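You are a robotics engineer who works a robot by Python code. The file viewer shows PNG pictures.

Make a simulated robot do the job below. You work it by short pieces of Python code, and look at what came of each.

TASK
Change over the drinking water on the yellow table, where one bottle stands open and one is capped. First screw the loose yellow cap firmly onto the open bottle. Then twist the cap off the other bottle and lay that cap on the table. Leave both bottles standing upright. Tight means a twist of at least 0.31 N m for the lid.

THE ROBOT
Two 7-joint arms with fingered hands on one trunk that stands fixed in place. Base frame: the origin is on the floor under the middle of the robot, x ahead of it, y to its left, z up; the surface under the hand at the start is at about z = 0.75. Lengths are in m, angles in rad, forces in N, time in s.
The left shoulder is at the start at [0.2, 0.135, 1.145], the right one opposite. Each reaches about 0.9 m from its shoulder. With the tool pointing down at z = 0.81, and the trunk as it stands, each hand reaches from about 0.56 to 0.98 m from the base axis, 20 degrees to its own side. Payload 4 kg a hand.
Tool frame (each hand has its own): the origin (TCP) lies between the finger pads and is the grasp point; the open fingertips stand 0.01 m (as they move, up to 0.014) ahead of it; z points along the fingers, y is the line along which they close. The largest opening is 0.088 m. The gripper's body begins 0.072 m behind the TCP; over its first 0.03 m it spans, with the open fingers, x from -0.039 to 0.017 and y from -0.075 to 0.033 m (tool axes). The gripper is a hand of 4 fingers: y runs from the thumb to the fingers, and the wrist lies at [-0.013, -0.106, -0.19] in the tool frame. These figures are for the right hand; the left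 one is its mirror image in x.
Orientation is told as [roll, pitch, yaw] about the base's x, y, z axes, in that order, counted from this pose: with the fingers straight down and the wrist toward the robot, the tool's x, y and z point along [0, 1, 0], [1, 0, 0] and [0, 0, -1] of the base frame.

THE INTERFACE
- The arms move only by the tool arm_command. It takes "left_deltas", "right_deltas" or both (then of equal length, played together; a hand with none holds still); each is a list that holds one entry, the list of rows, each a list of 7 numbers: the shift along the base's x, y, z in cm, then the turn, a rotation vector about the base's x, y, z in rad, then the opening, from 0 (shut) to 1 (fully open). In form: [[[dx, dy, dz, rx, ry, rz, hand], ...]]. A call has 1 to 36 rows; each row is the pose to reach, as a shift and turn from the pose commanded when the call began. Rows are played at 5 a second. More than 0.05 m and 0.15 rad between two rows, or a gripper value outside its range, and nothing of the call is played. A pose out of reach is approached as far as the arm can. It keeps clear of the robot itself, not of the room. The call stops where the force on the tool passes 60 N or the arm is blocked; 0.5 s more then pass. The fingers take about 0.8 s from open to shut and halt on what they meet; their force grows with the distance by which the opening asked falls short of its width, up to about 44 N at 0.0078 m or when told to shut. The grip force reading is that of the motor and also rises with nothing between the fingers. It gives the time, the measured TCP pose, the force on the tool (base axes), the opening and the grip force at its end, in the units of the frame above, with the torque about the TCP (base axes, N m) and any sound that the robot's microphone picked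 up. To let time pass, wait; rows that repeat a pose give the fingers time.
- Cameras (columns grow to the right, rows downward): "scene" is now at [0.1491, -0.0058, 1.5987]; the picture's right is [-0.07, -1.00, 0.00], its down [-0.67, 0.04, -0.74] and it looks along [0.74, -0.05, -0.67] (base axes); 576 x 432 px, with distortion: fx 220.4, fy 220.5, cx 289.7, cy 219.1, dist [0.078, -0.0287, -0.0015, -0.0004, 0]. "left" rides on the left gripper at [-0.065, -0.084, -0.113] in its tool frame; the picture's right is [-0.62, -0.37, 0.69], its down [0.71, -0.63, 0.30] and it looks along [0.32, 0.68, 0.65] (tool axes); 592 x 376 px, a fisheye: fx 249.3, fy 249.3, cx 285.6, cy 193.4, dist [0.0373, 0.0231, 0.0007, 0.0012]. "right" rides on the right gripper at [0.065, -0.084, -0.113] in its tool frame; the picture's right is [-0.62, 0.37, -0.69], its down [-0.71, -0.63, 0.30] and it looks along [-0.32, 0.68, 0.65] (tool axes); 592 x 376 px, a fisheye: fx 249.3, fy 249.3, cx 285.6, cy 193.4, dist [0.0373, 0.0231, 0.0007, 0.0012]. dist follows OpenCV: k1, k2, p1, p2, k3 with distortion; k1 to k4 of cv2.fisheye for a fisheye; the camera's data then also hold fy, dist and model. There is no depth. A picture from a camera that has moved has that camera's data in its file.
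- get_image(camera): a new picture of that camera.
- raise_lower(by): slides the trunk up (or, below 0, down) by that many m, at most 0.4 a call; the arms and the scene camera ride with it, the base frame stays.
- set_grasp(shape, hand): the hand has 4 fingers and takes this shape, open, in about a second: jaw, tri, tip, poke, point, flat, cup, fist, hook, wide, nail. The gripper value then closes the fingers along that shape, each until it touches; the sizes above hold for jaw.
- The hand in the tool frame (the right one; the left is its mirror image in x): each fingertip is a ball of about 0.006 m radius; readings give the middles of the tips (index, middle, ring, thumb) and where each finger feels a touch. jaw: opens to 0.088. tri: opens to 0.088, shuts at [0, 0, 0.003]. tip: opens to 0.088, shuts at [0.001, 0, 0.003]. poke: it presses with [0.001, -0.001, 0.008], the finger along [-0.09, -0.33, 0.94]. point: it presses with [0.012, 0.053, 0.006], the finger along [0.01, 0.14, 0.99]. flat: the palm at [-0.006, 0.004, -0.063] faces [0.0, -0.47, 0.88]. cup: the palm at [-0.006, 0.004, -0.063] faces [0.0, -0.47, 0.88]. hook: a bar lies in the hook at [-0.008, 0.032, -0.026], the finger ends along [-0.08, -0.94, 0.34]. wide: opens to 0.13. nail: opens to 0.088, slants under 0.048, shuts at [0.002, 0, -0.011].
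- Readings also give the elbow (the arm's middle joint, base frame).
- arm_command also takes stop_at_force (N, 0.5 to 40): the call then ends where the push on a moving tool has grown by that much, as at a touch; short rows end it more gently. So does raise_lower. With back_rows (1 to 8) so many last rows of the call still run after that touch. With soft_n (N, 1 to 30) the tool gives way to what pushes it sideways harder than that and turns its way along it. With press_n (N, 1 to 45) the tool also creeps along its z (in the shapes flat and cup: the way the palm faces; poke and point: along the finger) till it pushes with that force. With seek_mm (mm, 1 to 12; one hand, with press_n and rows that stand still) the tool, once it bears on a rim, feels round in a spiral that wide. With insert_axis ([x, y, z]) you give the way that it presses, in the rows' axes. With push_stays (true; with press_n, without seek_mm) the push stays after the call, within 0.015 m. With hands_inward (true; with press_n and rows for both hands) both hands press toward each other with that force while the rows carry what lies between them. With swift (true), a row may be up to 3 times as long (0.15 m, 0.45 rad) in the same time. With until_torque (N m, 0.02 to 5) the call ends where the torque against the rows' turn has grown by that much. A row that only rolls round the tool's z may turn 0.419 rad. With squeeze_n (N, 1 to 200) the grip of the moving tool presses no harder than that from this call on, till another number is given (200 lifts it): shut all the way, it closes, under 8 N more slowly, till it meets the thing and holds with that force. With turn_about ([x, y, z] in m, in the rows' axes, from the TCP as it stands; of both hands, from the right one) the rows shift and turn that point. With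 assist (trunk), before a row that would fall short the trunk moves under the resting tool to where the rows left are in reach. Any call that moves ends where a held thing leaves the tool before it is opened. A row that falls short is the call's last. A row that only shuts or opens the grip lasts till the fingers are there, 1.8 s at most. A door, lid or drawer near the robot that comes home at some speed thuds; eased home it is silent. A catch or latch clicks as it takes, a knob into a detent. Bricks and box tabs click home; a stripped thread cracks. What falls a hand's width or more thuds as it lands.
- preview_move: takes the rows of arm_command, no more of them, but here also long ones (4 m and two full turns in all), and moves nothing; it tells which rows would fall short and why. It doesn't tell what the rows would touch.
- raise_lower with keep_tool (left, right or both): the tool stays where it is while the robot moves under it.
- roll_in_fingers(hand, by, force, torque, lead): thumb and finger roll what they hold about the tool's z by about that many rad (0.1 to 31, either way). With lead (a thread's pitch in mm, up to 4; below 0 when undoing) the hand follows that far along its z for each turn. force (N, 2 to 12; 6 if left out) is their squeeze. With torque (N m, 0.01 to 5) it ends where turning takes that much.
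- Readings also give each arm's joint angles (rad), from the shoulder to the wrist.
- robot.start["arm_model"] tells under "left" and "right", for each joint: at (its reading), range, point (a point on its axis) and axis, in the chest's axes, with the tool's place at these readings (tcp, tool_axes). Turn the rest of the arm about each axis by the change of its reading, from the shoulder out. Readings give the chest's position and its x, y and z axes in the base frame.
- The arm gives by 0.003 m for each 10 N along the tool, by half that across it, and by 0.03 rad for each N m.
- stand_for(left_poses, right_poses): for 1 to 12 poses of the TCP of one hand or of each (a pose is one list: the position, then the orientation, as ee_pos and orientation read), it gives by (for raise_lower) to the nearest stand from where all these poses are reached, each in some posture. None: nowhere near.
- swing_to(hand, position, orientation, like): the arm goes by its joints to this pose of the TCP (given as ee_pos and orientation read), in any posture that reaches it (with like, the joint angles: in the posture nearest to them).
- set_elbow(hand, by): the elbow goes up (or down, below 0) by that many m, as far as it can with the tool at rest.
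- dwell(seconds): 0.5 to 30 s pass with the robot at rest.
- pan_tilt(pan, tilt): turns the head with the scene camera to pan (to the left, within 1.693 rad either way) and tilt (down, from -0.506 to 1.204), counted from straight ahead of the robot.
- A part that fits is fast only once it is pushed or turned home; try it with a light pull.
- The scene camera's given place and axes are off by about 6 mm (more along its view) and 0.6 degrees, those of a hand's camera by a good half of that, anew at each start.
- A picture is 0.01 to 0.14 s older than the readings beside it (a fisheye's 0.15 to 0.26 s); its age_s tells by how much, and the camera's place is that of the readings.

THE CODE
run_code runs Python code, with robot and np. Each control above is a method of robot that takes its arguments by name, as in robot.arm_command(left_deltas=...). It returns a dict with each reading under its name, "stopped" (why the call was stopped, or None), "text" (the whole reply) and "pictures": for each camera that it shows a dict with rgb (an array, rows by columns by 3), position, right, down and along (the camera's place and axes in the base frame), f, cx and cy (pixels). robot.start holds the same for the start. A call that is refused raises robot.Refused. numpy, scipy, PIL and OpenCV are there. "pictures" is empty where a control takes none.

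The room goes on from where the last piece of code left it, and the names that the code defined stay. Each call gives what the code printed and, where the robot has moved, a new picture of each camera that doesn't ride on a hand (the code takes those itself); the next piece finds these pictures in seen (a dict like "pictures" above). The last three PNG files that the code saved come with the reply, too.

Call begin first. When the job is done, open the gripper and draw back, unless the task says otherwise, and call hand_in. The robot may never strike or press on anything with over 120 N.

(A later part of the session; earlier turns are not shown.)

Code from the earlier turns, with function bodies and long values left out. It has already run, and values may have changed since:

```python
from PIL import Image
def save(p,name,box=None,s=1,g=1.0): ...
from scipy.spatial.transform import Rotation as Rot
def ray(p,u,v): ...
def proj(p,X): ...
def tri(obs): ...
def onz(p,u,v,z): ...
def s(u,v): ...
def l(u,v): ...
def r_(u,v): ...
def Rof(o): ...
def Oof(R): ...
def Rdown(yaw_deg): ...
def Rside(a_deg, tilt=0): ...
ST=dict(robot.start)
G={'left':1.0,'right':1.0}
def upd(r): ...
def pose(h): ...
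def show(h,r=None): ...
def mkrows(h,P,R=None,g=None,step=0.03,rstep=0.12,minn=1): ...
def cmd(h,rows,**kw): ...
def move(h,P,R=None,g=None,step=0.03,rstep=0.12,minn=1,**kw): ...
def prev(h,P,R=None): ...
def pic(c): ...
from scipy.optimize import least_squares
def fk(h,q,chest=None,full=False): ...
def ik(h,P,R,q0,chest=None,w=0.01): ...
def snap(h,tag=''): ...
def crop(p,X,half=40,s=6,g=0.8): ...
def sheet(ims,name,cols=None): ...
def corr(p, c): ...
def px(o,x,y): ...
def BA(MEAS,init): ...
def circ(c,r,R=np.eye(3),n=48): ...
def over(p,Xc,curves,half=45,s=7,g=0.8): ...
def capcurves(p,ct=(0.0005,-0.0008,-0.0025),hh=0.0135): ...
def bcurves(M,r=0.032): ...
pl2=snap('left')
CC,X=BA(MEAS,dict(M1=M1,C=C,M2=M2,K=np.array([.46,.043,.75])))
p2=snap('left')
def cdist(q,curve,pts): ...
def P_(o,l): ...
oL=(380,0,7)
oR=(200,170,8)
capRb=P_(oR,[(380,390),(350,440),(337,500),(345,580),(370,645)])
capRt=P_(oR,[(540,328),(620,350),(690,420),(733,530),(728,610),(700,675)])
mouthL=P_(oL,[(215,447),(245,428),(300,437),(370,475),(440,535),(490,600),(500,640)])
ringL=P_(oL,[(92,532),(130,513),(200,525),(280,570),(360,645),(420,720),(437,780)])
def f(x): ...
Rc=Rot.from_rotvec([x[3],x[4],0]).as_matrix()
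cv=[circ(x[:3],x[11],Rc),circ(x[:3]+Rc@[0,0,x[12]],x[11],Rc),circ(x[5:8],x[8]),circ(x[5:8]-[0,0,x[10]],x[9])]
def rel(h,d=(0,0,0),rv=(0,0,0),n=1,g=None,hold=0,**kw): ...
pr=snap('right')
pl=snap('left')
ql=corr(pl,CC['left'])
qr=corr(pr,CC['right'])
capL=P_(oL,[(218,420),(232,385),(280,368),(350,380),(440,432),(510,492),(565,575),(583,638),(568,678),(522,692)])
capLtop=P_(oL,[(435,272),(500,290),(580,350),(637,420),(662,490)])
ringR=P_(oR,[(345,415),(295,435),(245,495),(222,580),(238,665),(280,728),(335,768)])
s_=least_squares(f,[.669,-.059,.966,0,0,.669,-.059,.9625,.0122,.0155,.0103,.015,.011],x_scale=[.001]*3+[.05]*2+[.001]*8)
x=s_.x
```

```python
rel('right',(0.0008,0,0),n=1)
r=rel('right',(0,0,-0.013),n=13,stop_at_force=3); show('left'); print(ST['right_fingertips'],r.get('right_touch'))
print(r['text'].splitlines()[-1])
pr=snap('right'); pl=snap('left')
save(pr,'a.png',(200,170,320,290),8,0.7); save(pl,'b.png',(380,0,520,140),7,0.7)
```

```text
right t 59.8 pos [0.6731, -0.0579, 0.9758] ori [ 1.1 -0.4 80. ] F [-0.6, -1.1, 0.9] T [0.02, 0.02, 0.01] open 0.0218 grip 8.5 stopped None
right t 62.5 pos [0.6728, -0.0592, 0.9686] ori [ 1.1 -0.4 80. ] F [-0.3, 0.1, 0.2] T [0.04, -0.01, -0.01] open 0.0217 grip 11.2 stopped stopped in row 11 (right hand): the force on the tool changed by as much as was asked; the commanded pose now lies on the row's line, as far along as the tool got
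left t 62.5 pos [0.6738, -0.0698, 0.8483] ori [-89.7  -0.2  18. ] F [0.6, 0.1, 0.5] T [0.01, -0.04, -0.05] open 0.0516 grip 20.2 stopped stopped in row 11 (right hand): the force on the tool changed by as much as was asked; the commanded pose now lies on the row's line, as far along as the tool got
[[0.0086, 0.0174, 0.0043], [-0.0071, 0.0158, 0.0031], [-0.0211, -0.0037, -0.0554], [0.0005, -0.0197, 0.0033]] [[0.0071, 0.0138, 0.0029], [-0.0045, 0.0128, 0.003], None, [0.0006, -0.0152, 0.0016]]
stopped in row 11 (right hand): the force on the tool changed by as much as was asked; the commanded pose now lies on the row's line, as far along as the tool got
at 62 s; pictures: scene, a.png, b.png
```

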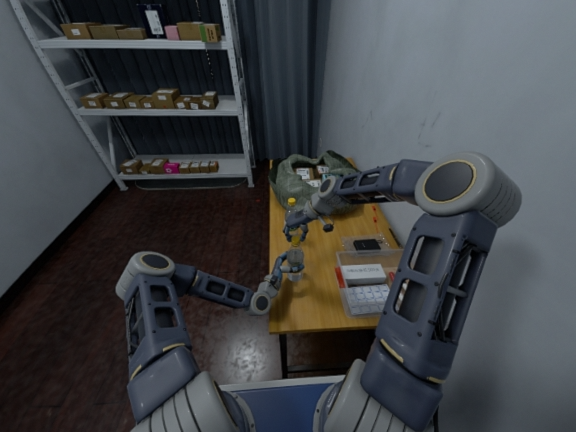

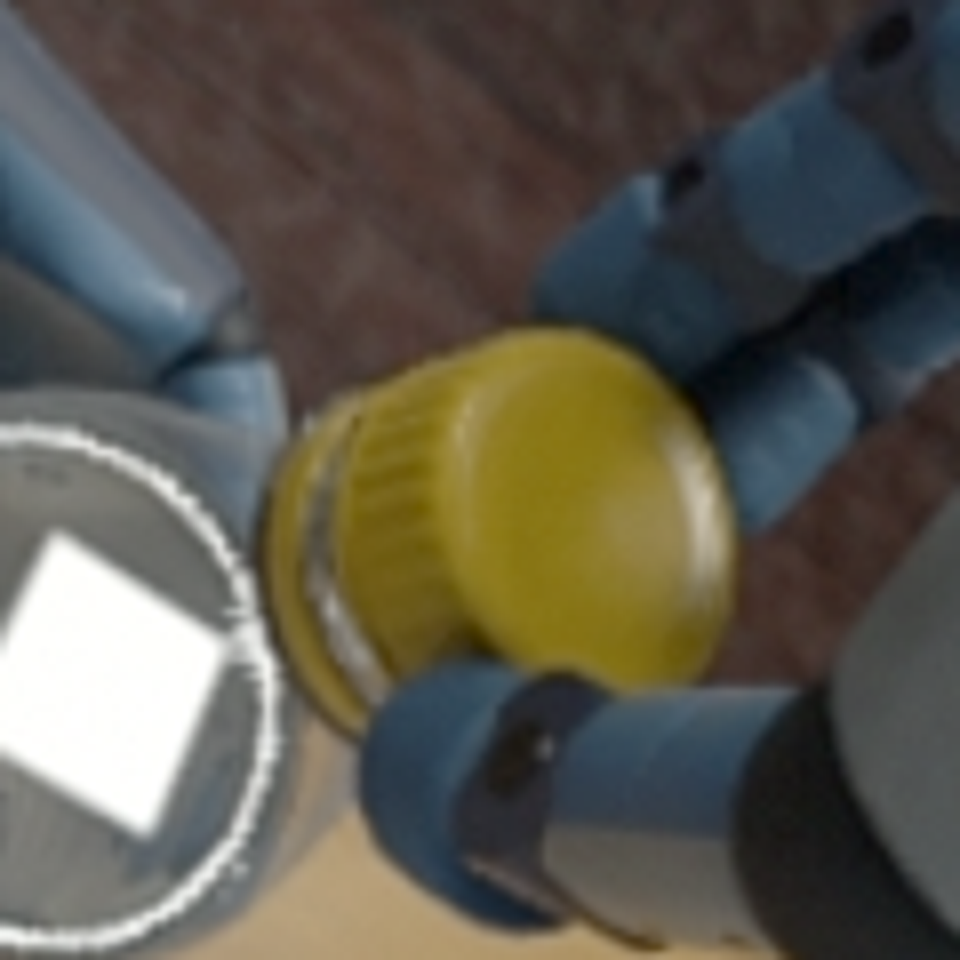

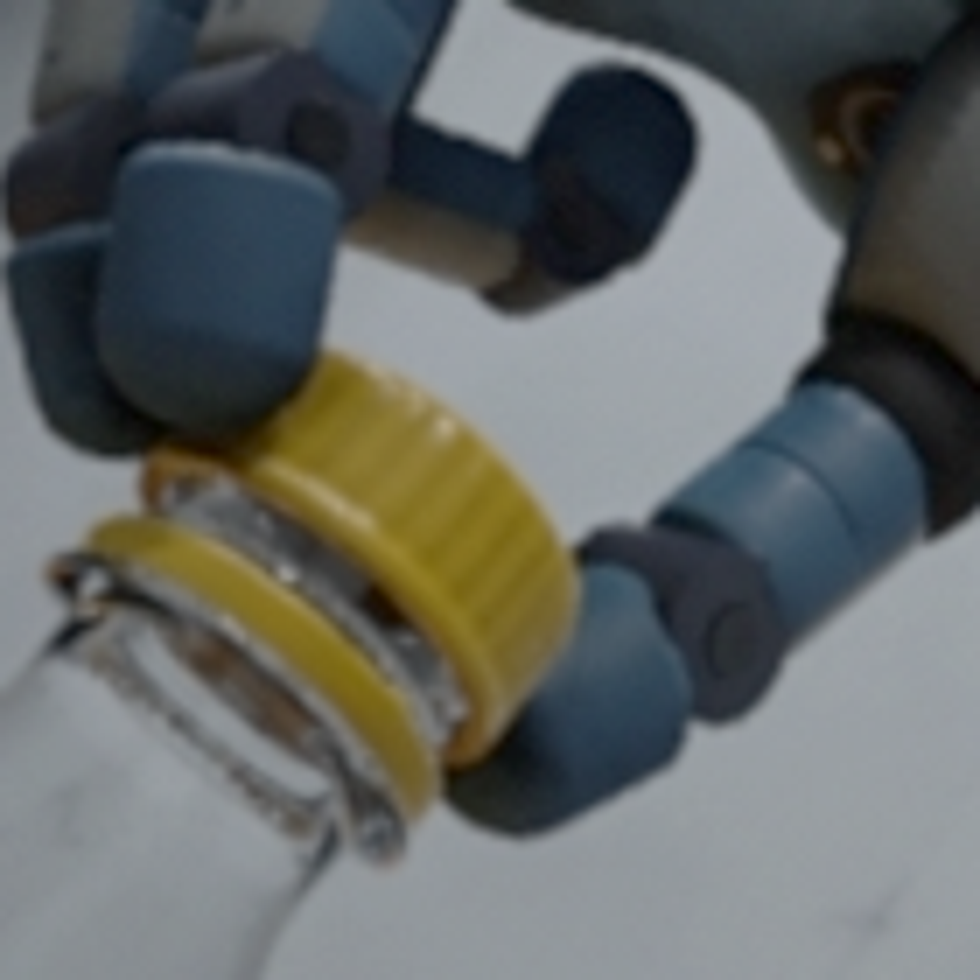

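```python
def look():
    global pr,pl
    pr=snap('right'); pl=snap('left')
    a=Image.fromarray((255*(pr['rgb']/255.)**0.7).astype(np.uint8)).crop((200,170,320,290)).resize((720,720),Image.BICUBIC)
    b=Image.fromarray((255*(pl['rgb']/255.)**0.7).astype(np.uint8)).crop(LBOX).resize((720,720),Image.BICUBIC)
    sheet([a,b],'a.png')
LBOX=(370,20,490,140)
def turn(deg,ct=(0.0017,-0.0012,0),step=0.1,**kw):
    P,R=pose('right'); ta=[float(v) for v in R@np.array(ct)]
    a=np.radians(deg); n=int(np.ceil(abs(a)/step))
    r=rel('right',(0,0,0),(0,0,a),n=n,turn_about=ta,**kw); show('left'); print(ST['right_fingertips'],r.get('right_touch'),ST['right_joint angles'],ST['right_elbow'])
    t=r['text'].splitlines(); i=[k for k,l_ in enumerate(t) if l_.startswith('head pan')][0]; print(t[i+1:], [l_ for l_ in t if 'sound' in l_])
    return r
r=turn(-50,press_n=4,until_torque=0.25,squeeze_n=16)
look()
```

```text
right t 64.7 pos [0.6734, -0.0608, 0.967] ori [ 0.9 -0.2 30. ] F [-0.8, -0.5, 2.4] T [0.01, 0.0, 0.04] open 0.0204 grip 15.4 stopped None
left t 64.7 pos [0.6739, -0.0697, 0.8483] ori [-89.7   0.   18. ] F [1.5, 1.2, 0.0] T [-0.05, 0.03, -0.1] open 0.0512 grip 19.7 stopped None
[[0.0084, 0.0171, 0.0032], [-0.0068, 0.0156, 0.0036], [-0.0211, -0.0037, -0.0554], [-0.0004, -0.0192, 0.003]] [[0.0074, 0.0136, 0.0031], [-0.0038, 0.0115, 0.0032], None, [-0.0006, -0.0164, 0.0017]] [0.55, 0.482, 0.691, 2.133, 0.421, 0.059, -0.939] [0.3733, -0.2145, 1.3842]
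[] []
at 65 s; pictures: scene, a.png
```

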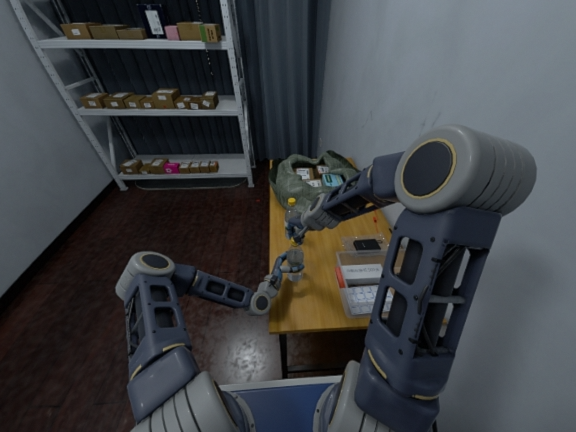

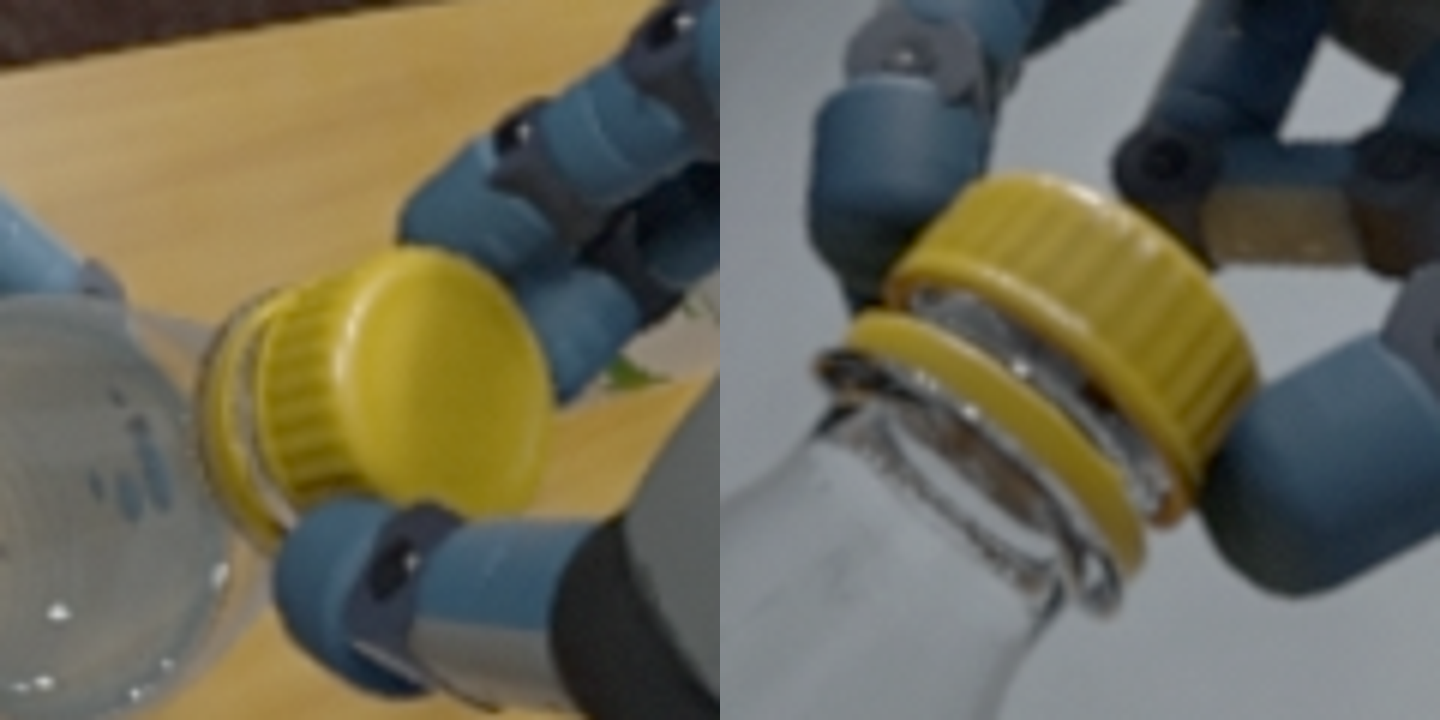

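```python
r=turn(-70,ct=(0.001,-0.001,0),press_n=4,until_torque=0.25)
look()
```

```text
right t 67.7 pos [0.672, -0.0625, 0.9656] ori [  1.3  -0.5 -40. ] F [-4.2, -0.1, 5.4] T [0.0, 0.03, 0.03] open 0.0205 grip 16.6 stopped None
left t 67.7 pos [0.6746, -0.0693, 0.8491] ori [-89.7   0.1  18. ] F [5.0, -0.6, 0.4] T [-0.05, 0.07, -0.13] open 0.051 grip 19.9 stopped None
[[0.0062, 0.0165, 0.0028], [-0.0068, 0.0156, 0.0036], [-0.0211, -0.0037, -0.0554], [0.0011, -0.0201, 0.0033]] [[0.0065, 0.0136, 0.0032], [-0.0047, 0.0114, 0.004], None, [0.0011, -0.0167, 0.0016]] [-1.292, 0.99, -1.391, 2.093, 1.096, 0.503, 0.068] [0.3172, 0.1492, 1.2696]
[] []
at 68 s; pictures: scene, a.png
```

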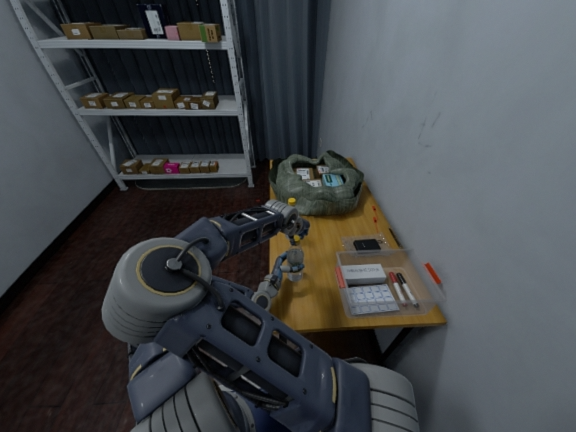

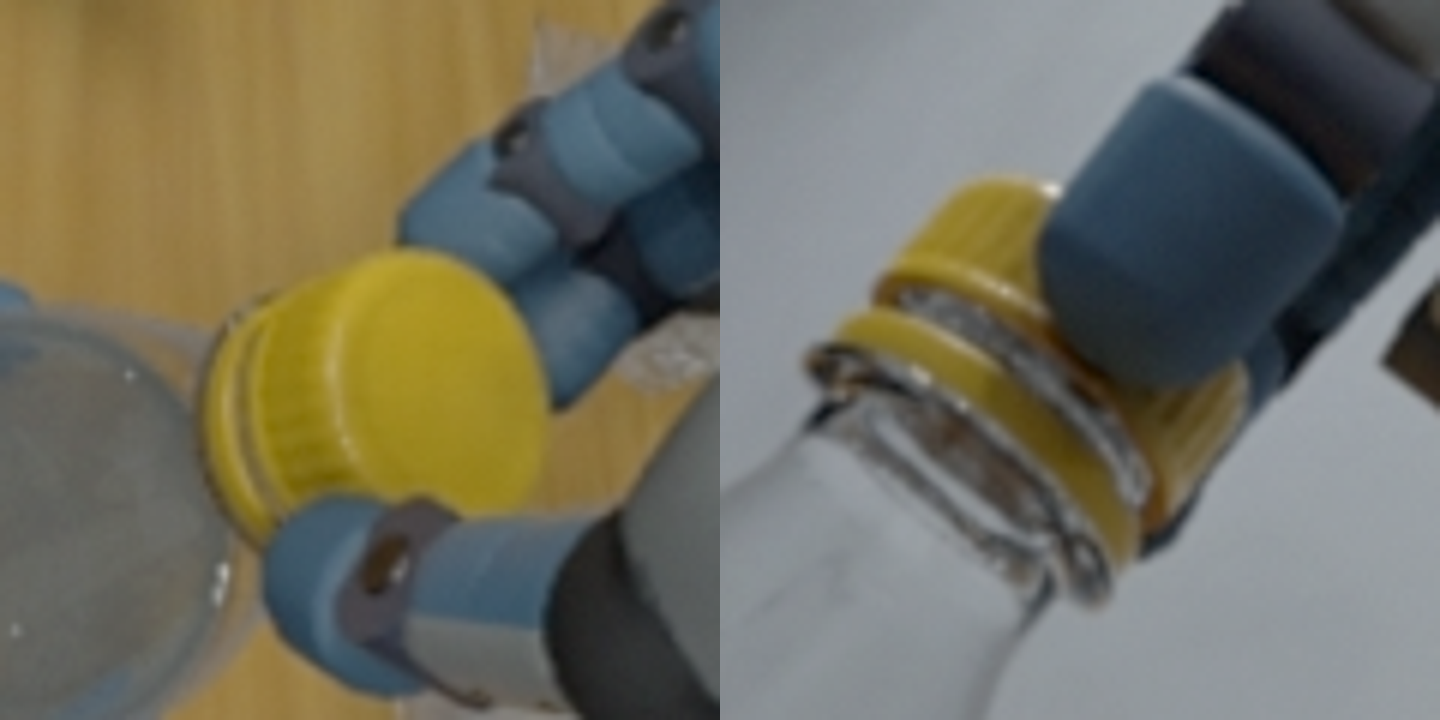

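```python
AX=np.array([0.671,-0.0605])
def regrip(yaw,z,sq=16,gopen=0.55,ct=(0.0005,-0.001,0)):
    rel('right',g=gopen,n=2)
    R=Rdown(yaw); P=np.r_[AX,z]-R@np.array(ct)
    move('right',P,R,rstep=0.14)
    move('right',P,R)
    rel('right',g=0.42,n=1)
    r=rel('right',g=0.0,n=3,squeeze_n=sq); print(ST['right_fingertips'],r.get('right_touch')); show('left')
rel('right',(-0.0012,0,0.0008),n=1,hold=1)
regrip(90,0.9665)
look()
```

```text
right t 68.5 pos [0.6703, -0.0616, 0.9652] ori [  1.2  -0.3 -39.8] F [-2.3, 0.5, 2.7] T [0.02, -0.01, 0.05] open 0.0205 grip 16.1 stopped None
right t 69.8 pos [0.6698, -0.061, 0.964] ori [  1.1  -0.2 -39.8] F [-0.5, -0.4, 0.4] T [0.02, 0.01, -0.01] open 0.0482 grip 0.0 stopped None
right t 73.8 pos [0.6729, -0.0603, 0.968] ori [-0.1 -0.5 89.8] F [-0.5, 0.1, 0.8] T [0.03, -0.01, 0.0] open 0.0482 grip 0.0 stopped None
right t 74.4 pos [0.6709, -0.0573, 0.966] ori [ 0.1  0.  89.8] F [-0.6, -0.3, 0.2] T [0.01, -0.02, 0.03] open 0.0482 grip 0.1 stopped None
right t 75.5 pos [0.6709, -0.0574, 0.9661] ori [ 0.1  0.  89.8] F [0.0, -0.1, 0.0] T [-0.02, -0.02, -0.01] open 0.0369 grip 0.1 stopped None
right t 77.0 pos [0.6709, -0.0573, 0.9657] ori [ 0.1  0.  89.8] F [1.1, 0.2, -0.3] T [0.01, 0.02, 0.0] open 0.0257 grip 11.6 stopped None
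[[0.0069, 0.0187, 0.0029], [-0.0068, 0.0171, 0.0028], [-0.0208, -0.0055, -0.0498], [-0.0002, -0.0191, 0.0022]] [[0.007, 0.0152, 0.003], [-0.0049, 0.0134, 0.0027], None, [0.0003, -0.015, 0.0023]]
left t 77.0 pos [0.6731, -0.0702, 0.8478] ori [-89.7  -0.2  18. ] F [-0.7, -0.6, 0.1] T [-0.02, -0.07, 0.0] open 0.0497 grip 19.8 stopped None
at 77 s; pictures: scene, a.png
```

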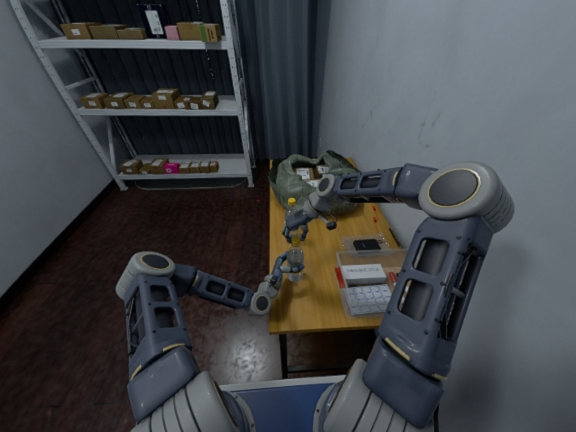

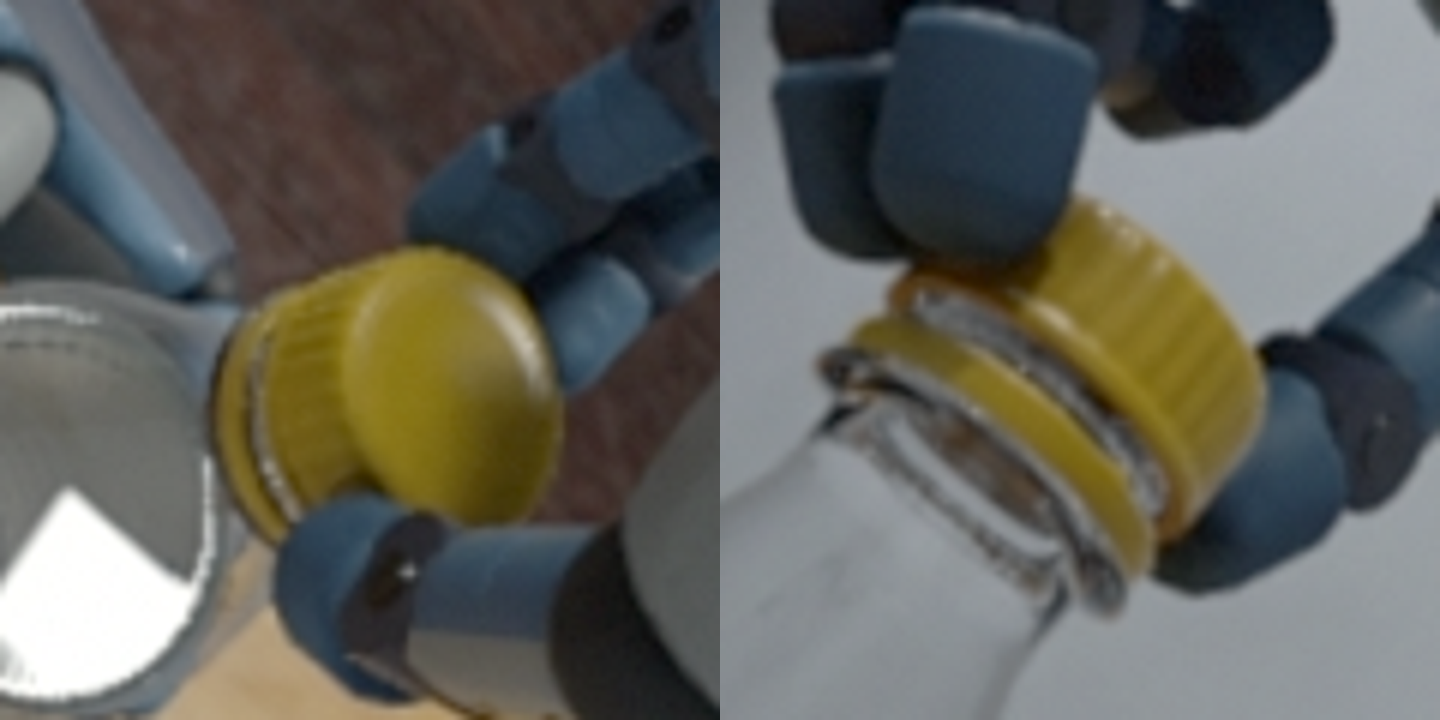

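```python
r=turn(-90,ct=(0.0005,0,0),press_n=3,until_torque=0.25)
look()
```

```text
right t 80.7 pos [0.6704, -0.0584, 0.9643] ori [-0.2  0.3  0.1] F [-2.0, 0.3, 3.4] T [0.01, -0.03, 0.02] open 0.0243 grip 16.2 stopped None
left t 80.7 pos [0.6734, -0.0697, 0.8479] ori [-89.6  -0.1  18. ] F [1.9, -0.4, -0.5] T [-0.04, -0.06, -0.05] open 0.0491 grip 19.9 stopped None
[[0.0078, 0.0186, 0.0034], [-0.0076, 0.0167, 0.0016], [-0.021, -0.0035, -0.0552], [-0.0002, -0.0191, 0.0022]] [[0.0073, 0.0154, 0.003], [-0.0049, 0.013, 0.0033], None, [0.0008, -0.0149, 0.001]] [-0.337, 0.367, -0.192, 2.194, 0.71, -0.061, -0.545] [0.3551, -0.0902, 1.4001]
[] []
at 81 s; pictures: scene, a.png
```

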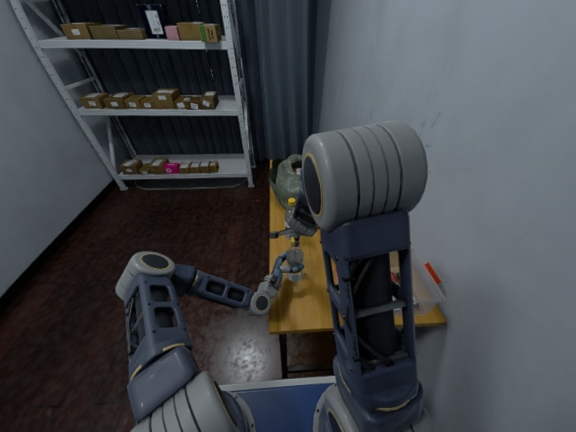

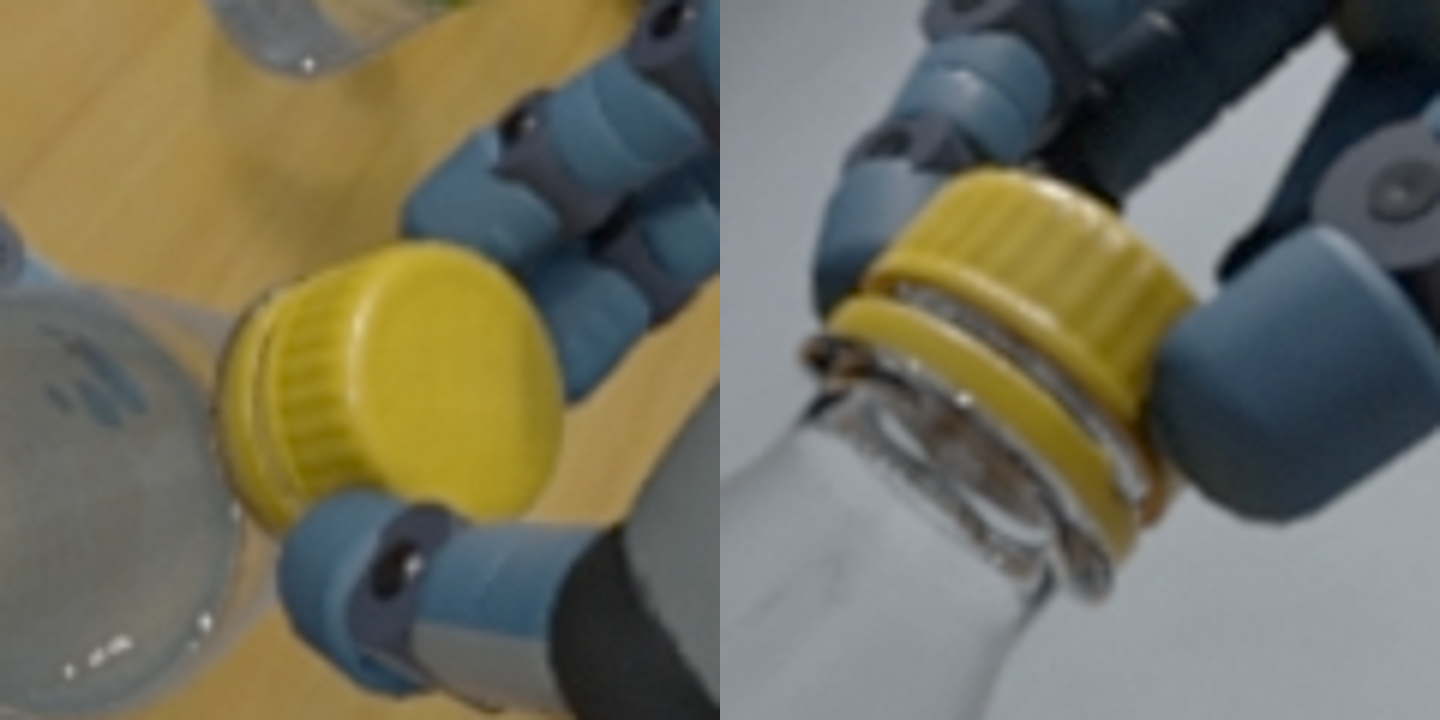

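```python
def regrip2(deg,dz=0.0,dxy=(0,0),sq=22,gopen=0.55):
    rel('right',g=gopen,n=2)
    a=np.radians(deg); n=int(np.ceil(abs(a)/0.14))
    rel('right',(dxy[0],dxy[1],dz),(0,0,a),n=n,hold=1)
    rel('right',g=0.42,n=1)
    r=rel('right',g=0.0,n=4,squeeze_n=sq); print(ST['right_fingertips'],r.get('right_touch')); show('left')
regrip2(90,dz=0.001,dxy=(-0.0005,0))
r=turn(-90,ct=(0.0005,0,0),press_n=3,until_torque=0.25)
look()
```

```text
right t 82.1 pos [0.6706, -0.0597, 0.9628] ori [-0.2  0.3  0.2] F [0.9, -1.2, -0.1] T [-0.02, -0.04, -0.03] open 0.0475 grip 0.1 stopped None
right t 85.0 pos [0.6701, -0.0589, 0.964] ori [-0.1  0.2 90. ] F [-0.1, 0.2, 0.2] T [0.01, -0.02, 0.01] open 0.0475 grip 0.0 stopped None
right t 86.2 pos [0.6702, -0.0587, 0.964] ori [-0.1  0.2 90.1] F [-0.8, 0.4, -0.2] T [0.03, -0.01, 0.0] open 0.0361 grip 0.1 stopped None
right t 88.1 pos [0.6702, -0.0584, 0.9637] ori [-0.1  0.1 90. ] F [0.2, 0.9, -0.1] T [0.01, -0.01, -0.06] open 0.0218 grip 22.0 stopped None
[[0.0081, 0.0178, 0.0041], [-0.0075, 0.0185, 0.0029], [-0.0213, -0.0068, -0.0531], [0.0007, -0.0172, 0.0016]] [[0.0072, 0.015, 0.003], [-0.0058, 0.0147, 0.0036], None, [-0.0008, -0.014, 0.0014]]
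left t 88.1 pos [0.6731, -0.0704, 0.8479] ori [-89.7  -0.1  18.2] F [-0.7, -1.5, 0.3] T [0.0, -0.05, -0.01] open 0.0492 grip 19.8 stopped None
right t 92.0 pos [0.6703, -0.0578, 0.9639] ori [ 0.2  0.3 20.6] F [-1.4, 1.9, 0.4] T [0.03, -0.05, 0.16] open 0.0217 grip 22.1 stopped stopped in row 13 (right hand): the torque grew by the amount asked; the commanded pose is now the measured one
left t 92.0 pos [0.6741, -0.0697, 0.8488] ori [-89.8  -0.2  17.5] F [2.0, -1.6, -0.4] T [0.01, -0.01, -0.22] open 0.0465 grip 20.0 stopped stopped in row 13 (right hand): the torque grew by the amount asked; the commanded pose is now the measured one
[[0.0088, 0.0176, 0.0034], [-0.0068, 0.0166, 0.0025], [-0.021, -0.0041, -0.0553], [0.0014, -0.0176, 0.0018]] [[0.0066, 0.0148, 0.0031], [-0.0059, 0.0136, 0.0029], None, [0.0007, -0.015, 0.0029]] [0.342, 0.415, 0.49, 2.173, 0.284, -0.021, -0.593] [0.3701, -0.1761, 1.3952]
['stopped in row 13 (right hand): the torque grew by the amount asked; the commanded pose is now the measured one'] []
at 92 s; pictures: scene, a.png
```

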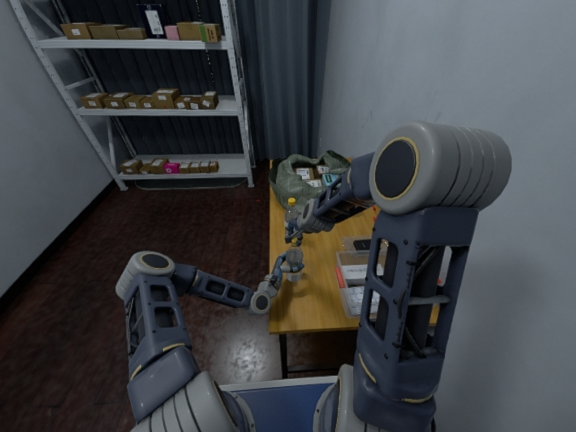

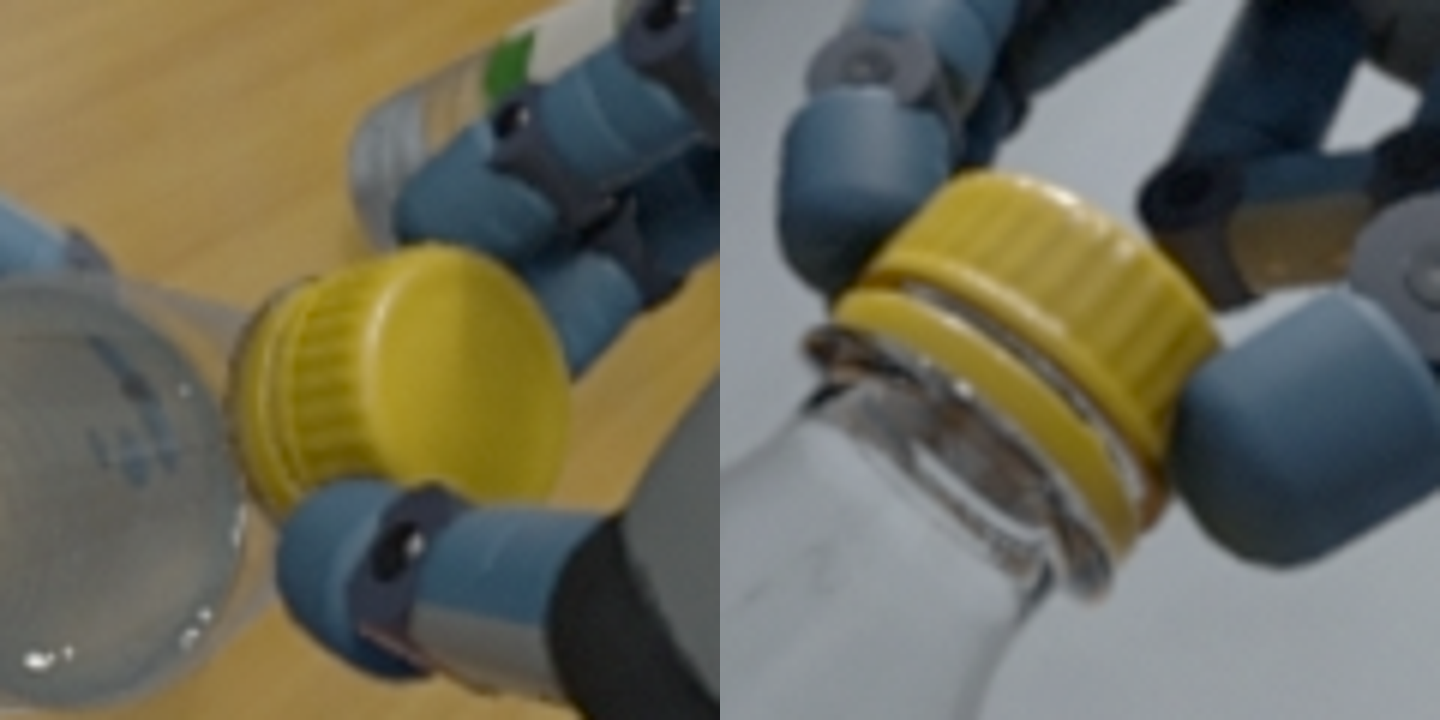

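```python
pbefore=snap('left')
rel('left',n=3,squeeze_n=30)
rel('right',n=3,squeeze_n=36)
for i in range(10):
    P,R=pose('right')
    r=cmd('right',[[0,0,0,0,0,-0.02,0],[0,0,0,0,0,-0.04,0]]+[[0,0,0,0,0,-0.04,0]]*2)
    print(i,np.degrees(ST['right_orientation'][2]).round(1),ST['right_torque'],ST['right_contact_force'],ST['left_torque'],ST['right_grasp_force'],ST['right_opening'],ST['left_opening'],r['stopped'],r.get('sound'))
    if ST['right_torque'][2]>0.44 or r['stopped']: break
print(r['text'])
look()
sheet([Image.fromarray(p['rgb']).crop((170,130,400,376)).resize((690,738),Image.BICUBIC) for p in(p2,pl)],'b.png')
```

```text
left t 92.8 pos [0.6752, -0.0693, 0.849] ori [-89.8  -0.3  17.3] F [1.2, -3.6, -0.6] T [0.04, -0.1, -0.21] open 0.0445 grip 30.0 stopped None
right t 93.8 pos [0.6706, -0.0579, 0.9638] ori [ 0.2  0.2 20.6] F [1.6, -0.3, 0.0] T [0.04, -0.1, 0.04] open 0.0184 grip 36.3 stopped None
0 18.4 [0.03, -0.06, 0.22] [-1.3, 0.6, 2.5] [-0.05, 0.01, -0.25] 35.6 0.0184 0.044 None None
1 16.4 [0.06, -0.08, 0.29] [-1.0, 1.8, -0.6] [-0.03, 0.0, -0.29] 35.9 0.0184 0.044 None None
2 14.0 [0.04, -0.09, 0.26] [-0.5, 1.4, 0.2] [-0.06, 0.01, -0.32] 35.9 0.0184 0.044 None None
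3 11.7 [0.04, -0.05, 0.34] [-1.0, 2.4, 0.7] [-0.02, 0.02, -0.32] 36.5 0.0184 0.0439 None None
4 9.7 [0.02, -0.04, 0.44] [-0.2, 1.8, -0.5] [-0.06, 0.02, -0.46] 35.6 0.0198 0.0436 None None
5 6.6 [-0.02, -0.07, 0.04] [-2.4, -2.1, 0.9] [-0.14, 0.18, -0.1] 36.0 0.0167 0.0431 None None
6 4.1 [-0.02, 0.0, 0.01] [0.5, -1.0, 1.4] [-0.12, -0.03, -0.07] 36.2 0.0 0.0396 stopped in row 4 (right hand): the held thing left the tool; the commanded pose is now the measured one None
clock: 101.9
left_ee_pos: [0.6747, -0.0698, 0.8492]
left_orientation: [-1.567, -0.003, 0.311]
left_contact_force: [0.1, -0.5, -0.1]
left_mean force: [1.75, 2.18, 2.86]
left_torque: [-0.12, -0.03, -0.07]
left_opening: 0.0396
left_grasp_force: 30.6
left_shape: jaw
left_fingertips: [[-0.0066, 0.0239, 0.0021], [0.0083, 0.0196, 0.0007], [0.023, 0.0243, -0.001], [0.0042, -0.0273, 0.0008]]
left_touch: [[-0.0076, 0.0295, -0.0387], [0.0088, 0.0223, -0.0046], [0.0234, 0.0239, -0.0051], [0.0018, -0.0304, -0.0195]]
left_joint angles: [0.648, 1.611, 0.794, 2.119, -0.84, -1.143, 0.686]
left_elbow: [0.5012, 0.3306, 1.0363]
right_ee_pos: [0.6711, -0.0611, 0.9641]
right_orientation: [-0.001, 0.002, 0.072]
right_contact_force: [0.5, -1.0, 1.4]
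right_mean force: [-1.29, -2.64, 1.68]
right_torque: [-0.02, 0.0, 0.01]
right_opening: 0.0
right_grasp_force: 36.2
right_shape: tri
right_fingertips: [[0.0064, 0.0097, 0.003], [-0.0069, 0.0018, 0.0031], [-0.0204, -0.0061, -0.0465], [0.0023, 0.0013, -0.0009]]
right_joint angles: [-0.173, 0.36, -0.026, 2.199, 0.553, -0.072, -0.485]
right_elbow: [0.3573, -0.1076, 1.4001]
right joints allow a turn about the tool's z of: [0.175, -3.84]
trunk travel left (down, up): [-0.532, 0.238]
chest position: [0.2014, -0.0, 1.0764]
chest axes: [[1.0, 0.0, -0.0016], [0.0, 1.0, -0.0002], [0.0016, 0.0002, 1.0]]
head pan, tilt: [-0.066, 0.737]
stopped in row 4 (right hand): the held thing left the tool; the commanded pose is now the measured one
at 102 s; pictures: scene, a.png, b.png
```

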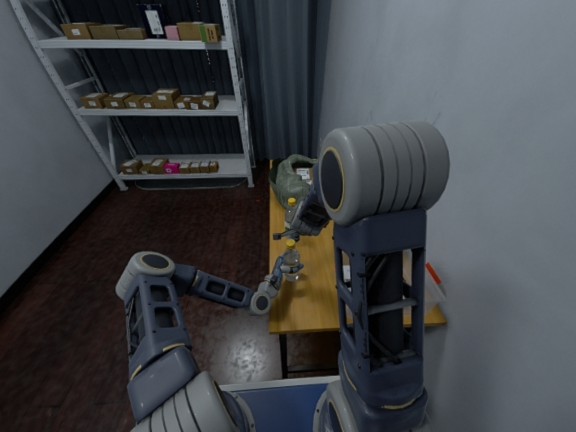

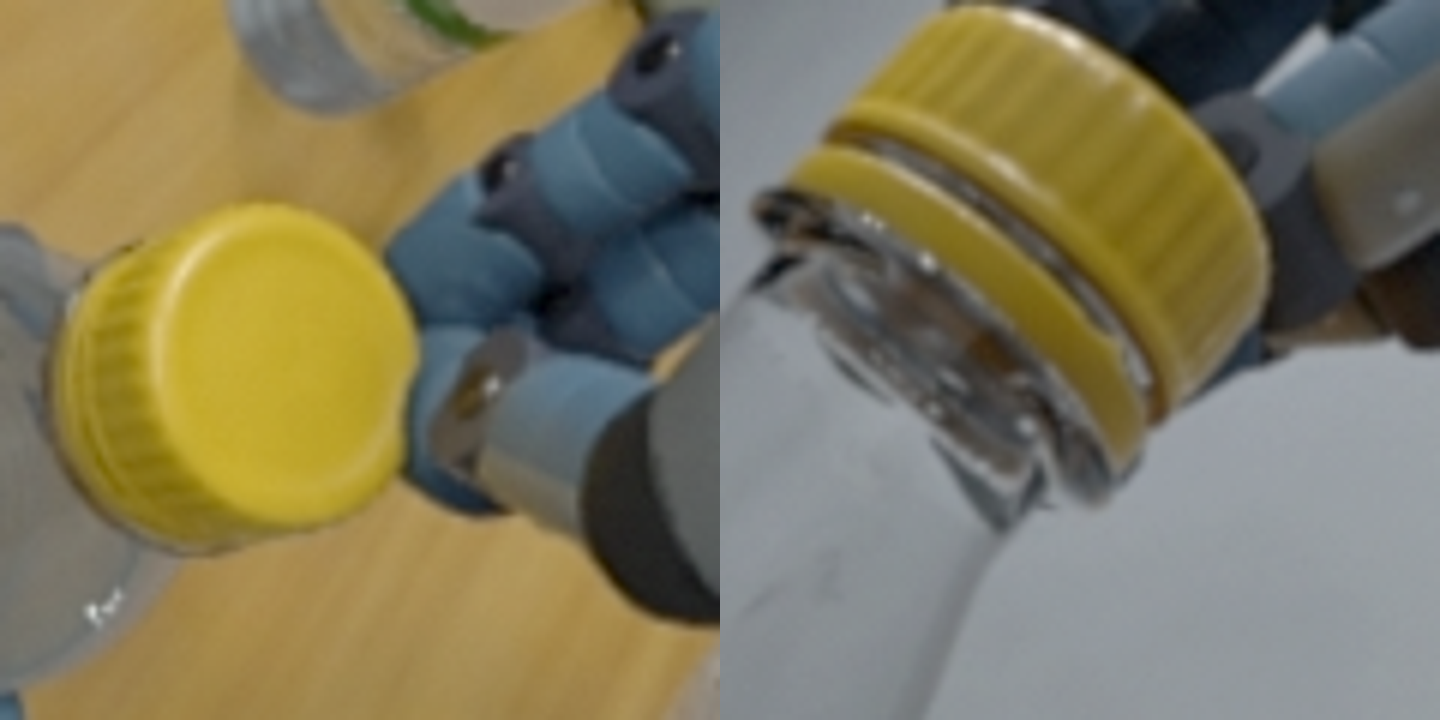

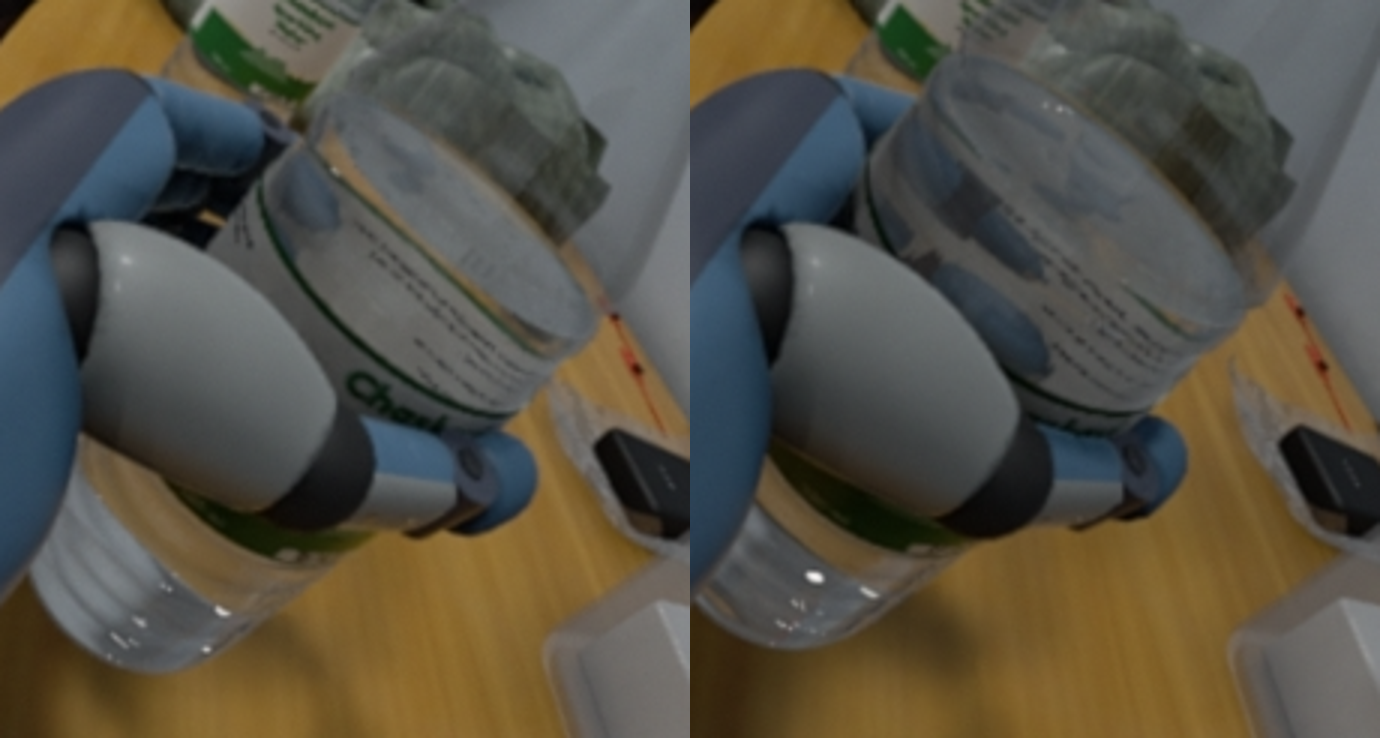

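```python
print(list(r.keys()))
P,R=pose('right')
rel('right',-R[:,0]*0.004+np.array([0,0,0.004]),n=2)
rel('right',(0,0,0.05),n=4)
rel('right',g=0.6,n=2)
r=upd(robot.dwell(seconds=1)); print(r['text'])
ra=snap('right'); pl=snap('left')
save(ra,'a.png',None,2,0.8); save(pl,'b.png',None,2,0.8)
```

```text
['stopped', 'text', 'clock', 'left_ee_pos', 'left_orientation', 'left_contact_force', 'left_mean force', 'left_torque', 'left_opening', 'left_grasp_force', 'left_shape', 'left_fingertips', 'left_touch', 'left_joint angles', 'left_elbow', 'right_ee_pos', 'right_orientation', 'right_contact_force', 'right_mean force', 'right_torque', 'right_opening', 'right_grasp_force', 'right_shape', 'right_fingertips', 'right_joint angles', 'right_elbow', "right joints allow a turn about the tool's z of", 'trunk travel left (down, up)', 'chest position', 'chest axes', 'head pan, tilt', 'stopped in row 4 (right hand)', 'pictures']
right t 102.8 pos [0.6704, -0.062, 0.9663] ori [-0.1  0.1  4.1] F [1.9, -0.2, -0.8] T [-0.01, 0.0, 0.0] open 0.0 grip 36.0 stopped None
right t 104.1 pos [0.6709, -0.0629, 1.0175] ori [-0.1  0.1  4.1] F [-0.3, 0.7, 0.0] T [-0.01, 0.01, 0.01] open 0.0 grip 36.0 stopped None
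right t 105.7 pos [0.6708, -0.063, 1.0173] ori [-0.1  0.1  4.1] F [-0.2, 0.4, -0.2] T [0.0, 0.02, -0.01] open 0.0511 grip 0.0 stopped None
clock: 106.7
left_ee_pos: [0.6747, -0.0701, 0.8487]
left_orientation: [-1.569, -0.001, 0.31]
left_contact_force: [0.1, -0.1, -0.5]
left_mean force: [0.27, -0.1, -0.03]
left_torque: [-0.14, -0.04, 0.01]
left_opening: 0.0388
left_grasp_force: 30.2
left_shape: jaw
left_fingertips: [[-0.0055, 0.0248, 0.0025], [0.0094, 0.0187, 0.0011], [0.0237, 0.0232, -0.0015], [-0.0002, -0.0271, 0.0007]]
left_touch: [[-0.0073, 0.0308, -0.0381], [0.0102, 0.0219, -0.0052], [0.0248, 0.0228, -0.0061], [0.0002, -0.0313, -0.0204]]
left_joint angles: [0.646, 1.611, 0.792, 2.117, -0.841, -1.143, 0.686]
left_elbow: [0.5014, 0.3298, 1.0358]
right_ee_pos: [0.6708, -0.063, 1.0173]
right_orientation: [-0.001, 0.002, 0.072]
right_contact_force: [0.6, -0.7, -0.1]
right_mean force: [-0.1, -0.14, 0.07]
right_torque: [-0.01, 0.02, 0.0]
right_opening: 0.0511
right_grasp_force: 0.0
right_shape: tri
right_fingertips: [[0.0075, 0.0326, 0.0025], [-0.0079, 0.0314, 0.0032], [-0.0208, -0.006, -0.0466], [0.0, -0.0325, 0.0023]]
right_joint angles: [-0.482, 0.262, -0.387, 2.15, 0.517, 0.119, -0.429]
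right_elbow: [0.3195, -0.0888, 1.4181]
trunk travel left (down, up): [-0.532, 0.238]
chest position: [0.2015, -0.0, 1.0764]
chest axes: [[1.0, 0.0, -0.0016], [0.0, 1.0, -0.0002], [0.0016, 0.0002, 1.0]]
head pan, tilt: [-0.066, 0.737]
at 107 s; pictures: scene, a.png, b.png
```

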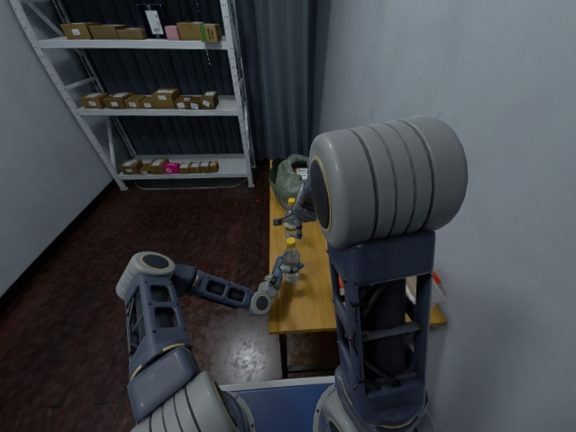

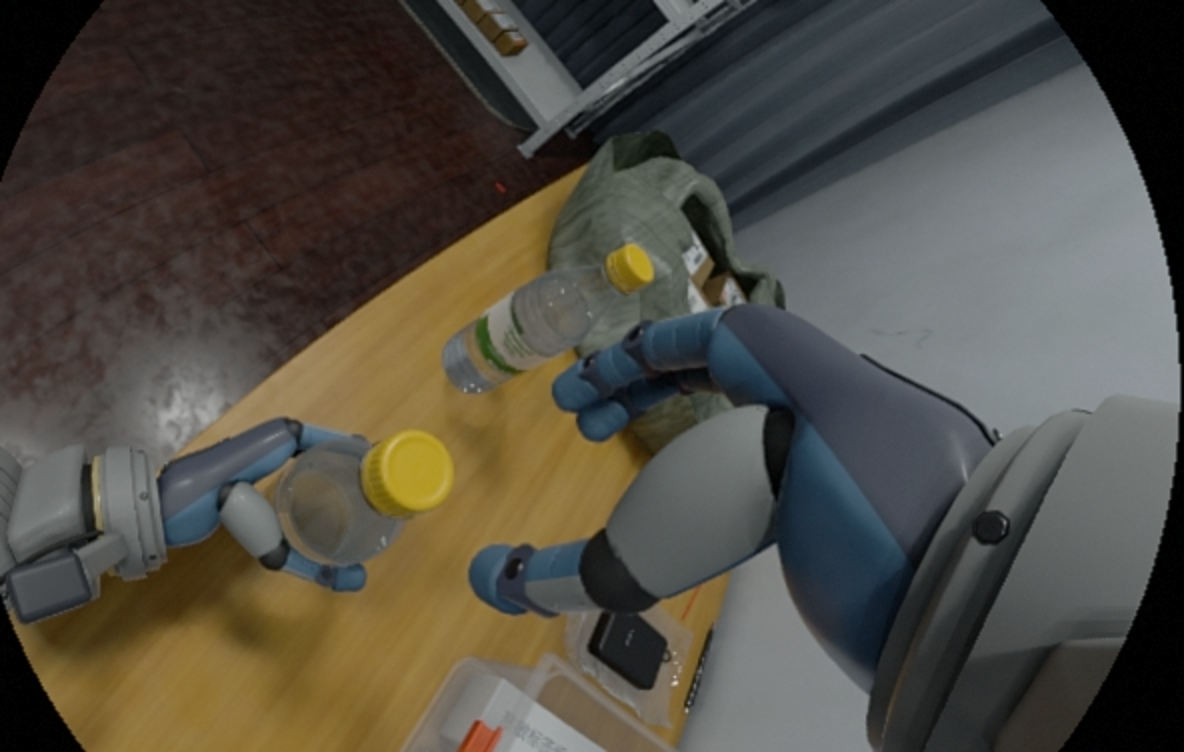

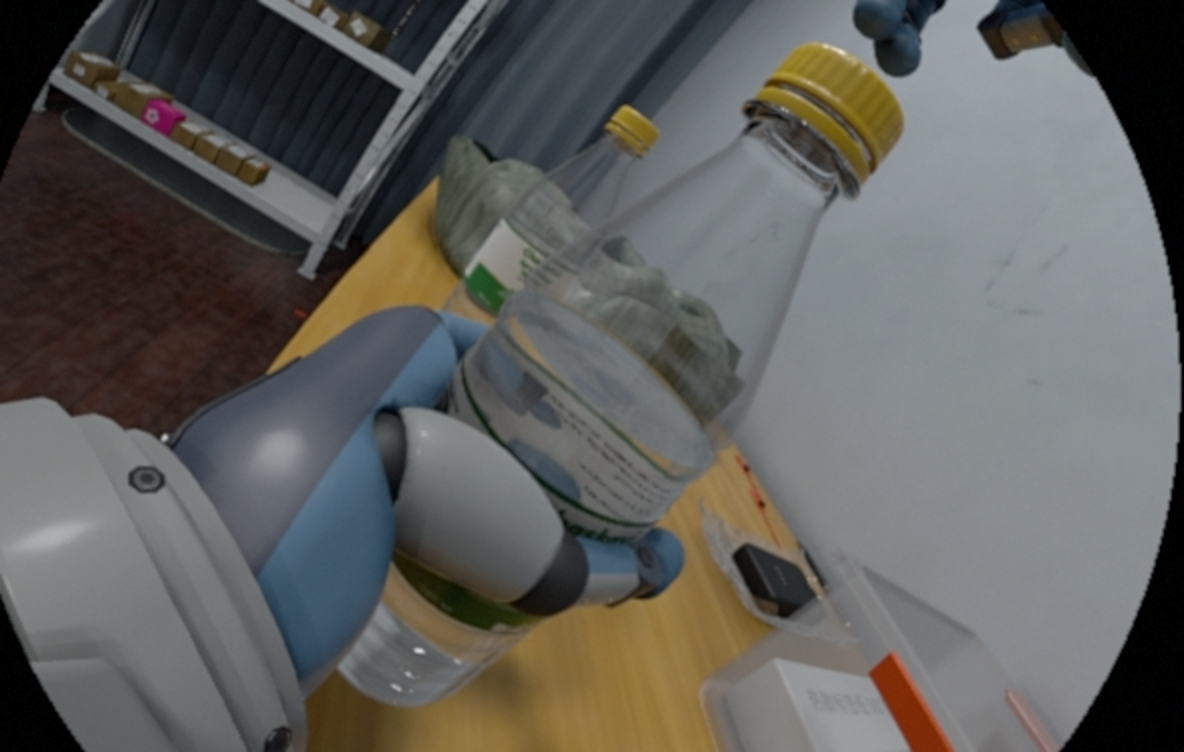

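```python
ql=corr(pl,CC['left']); qr=corr(ra,CC['right'])
o2=(0,0,2)
top=onz(qr,*px(o2,417,470),0.9665); print('top',top)
print('top tri',tri([(qr,*px(o2,417,470)),(ql,*px(o2,848,92))]))
def bott(q,pts,r=0.027,z=0.752):
    s_=least_squares(lambda x:cdist(q,circ([x[0],x[1],z],r,n=90),pts),[.67,-.055],x_scale=.001); return s_.x.round(4),s_.fun.round(1)
print('bottom now',bott(ql,P_(o2,[(343,672),(365,693),(400,705),(430,703)])))
print('bottom before',bott(corr(pl2,CC['left']),P_(o2,[(372,650),(400,688),(440,707),(470,703)])))
def bc(b,t): 
    b=np.array(b); t=np.array(t); return [circ(b+(t-b)*k,r_) for k,r_ in((0.01,.027),(0.32,.032),(0.57,.032),(0.94,.015),(1,.015))]
sheet([over(pl,[.665,-.045,.86],bc([top[0],top[1],.75],top),180,2.5 if 0 else 3)],'a.png')
```

```text
top [ 0.66461572 -0.04325565  0.9665    ]
top tri (array([ 0.66506338, -0.04263228,  0.96630866]), [0.0008, 0.0008])
bottom now (array([ 0.6729, -0.0532]), array([ 0.1,  0.1, -0.5,  0.4]))
bottom before (array([ 0.6779, -0.0685]), array([ 0.5, -0.5, -0.1,  0.4]))
at 107 s; pictures: a.png
```

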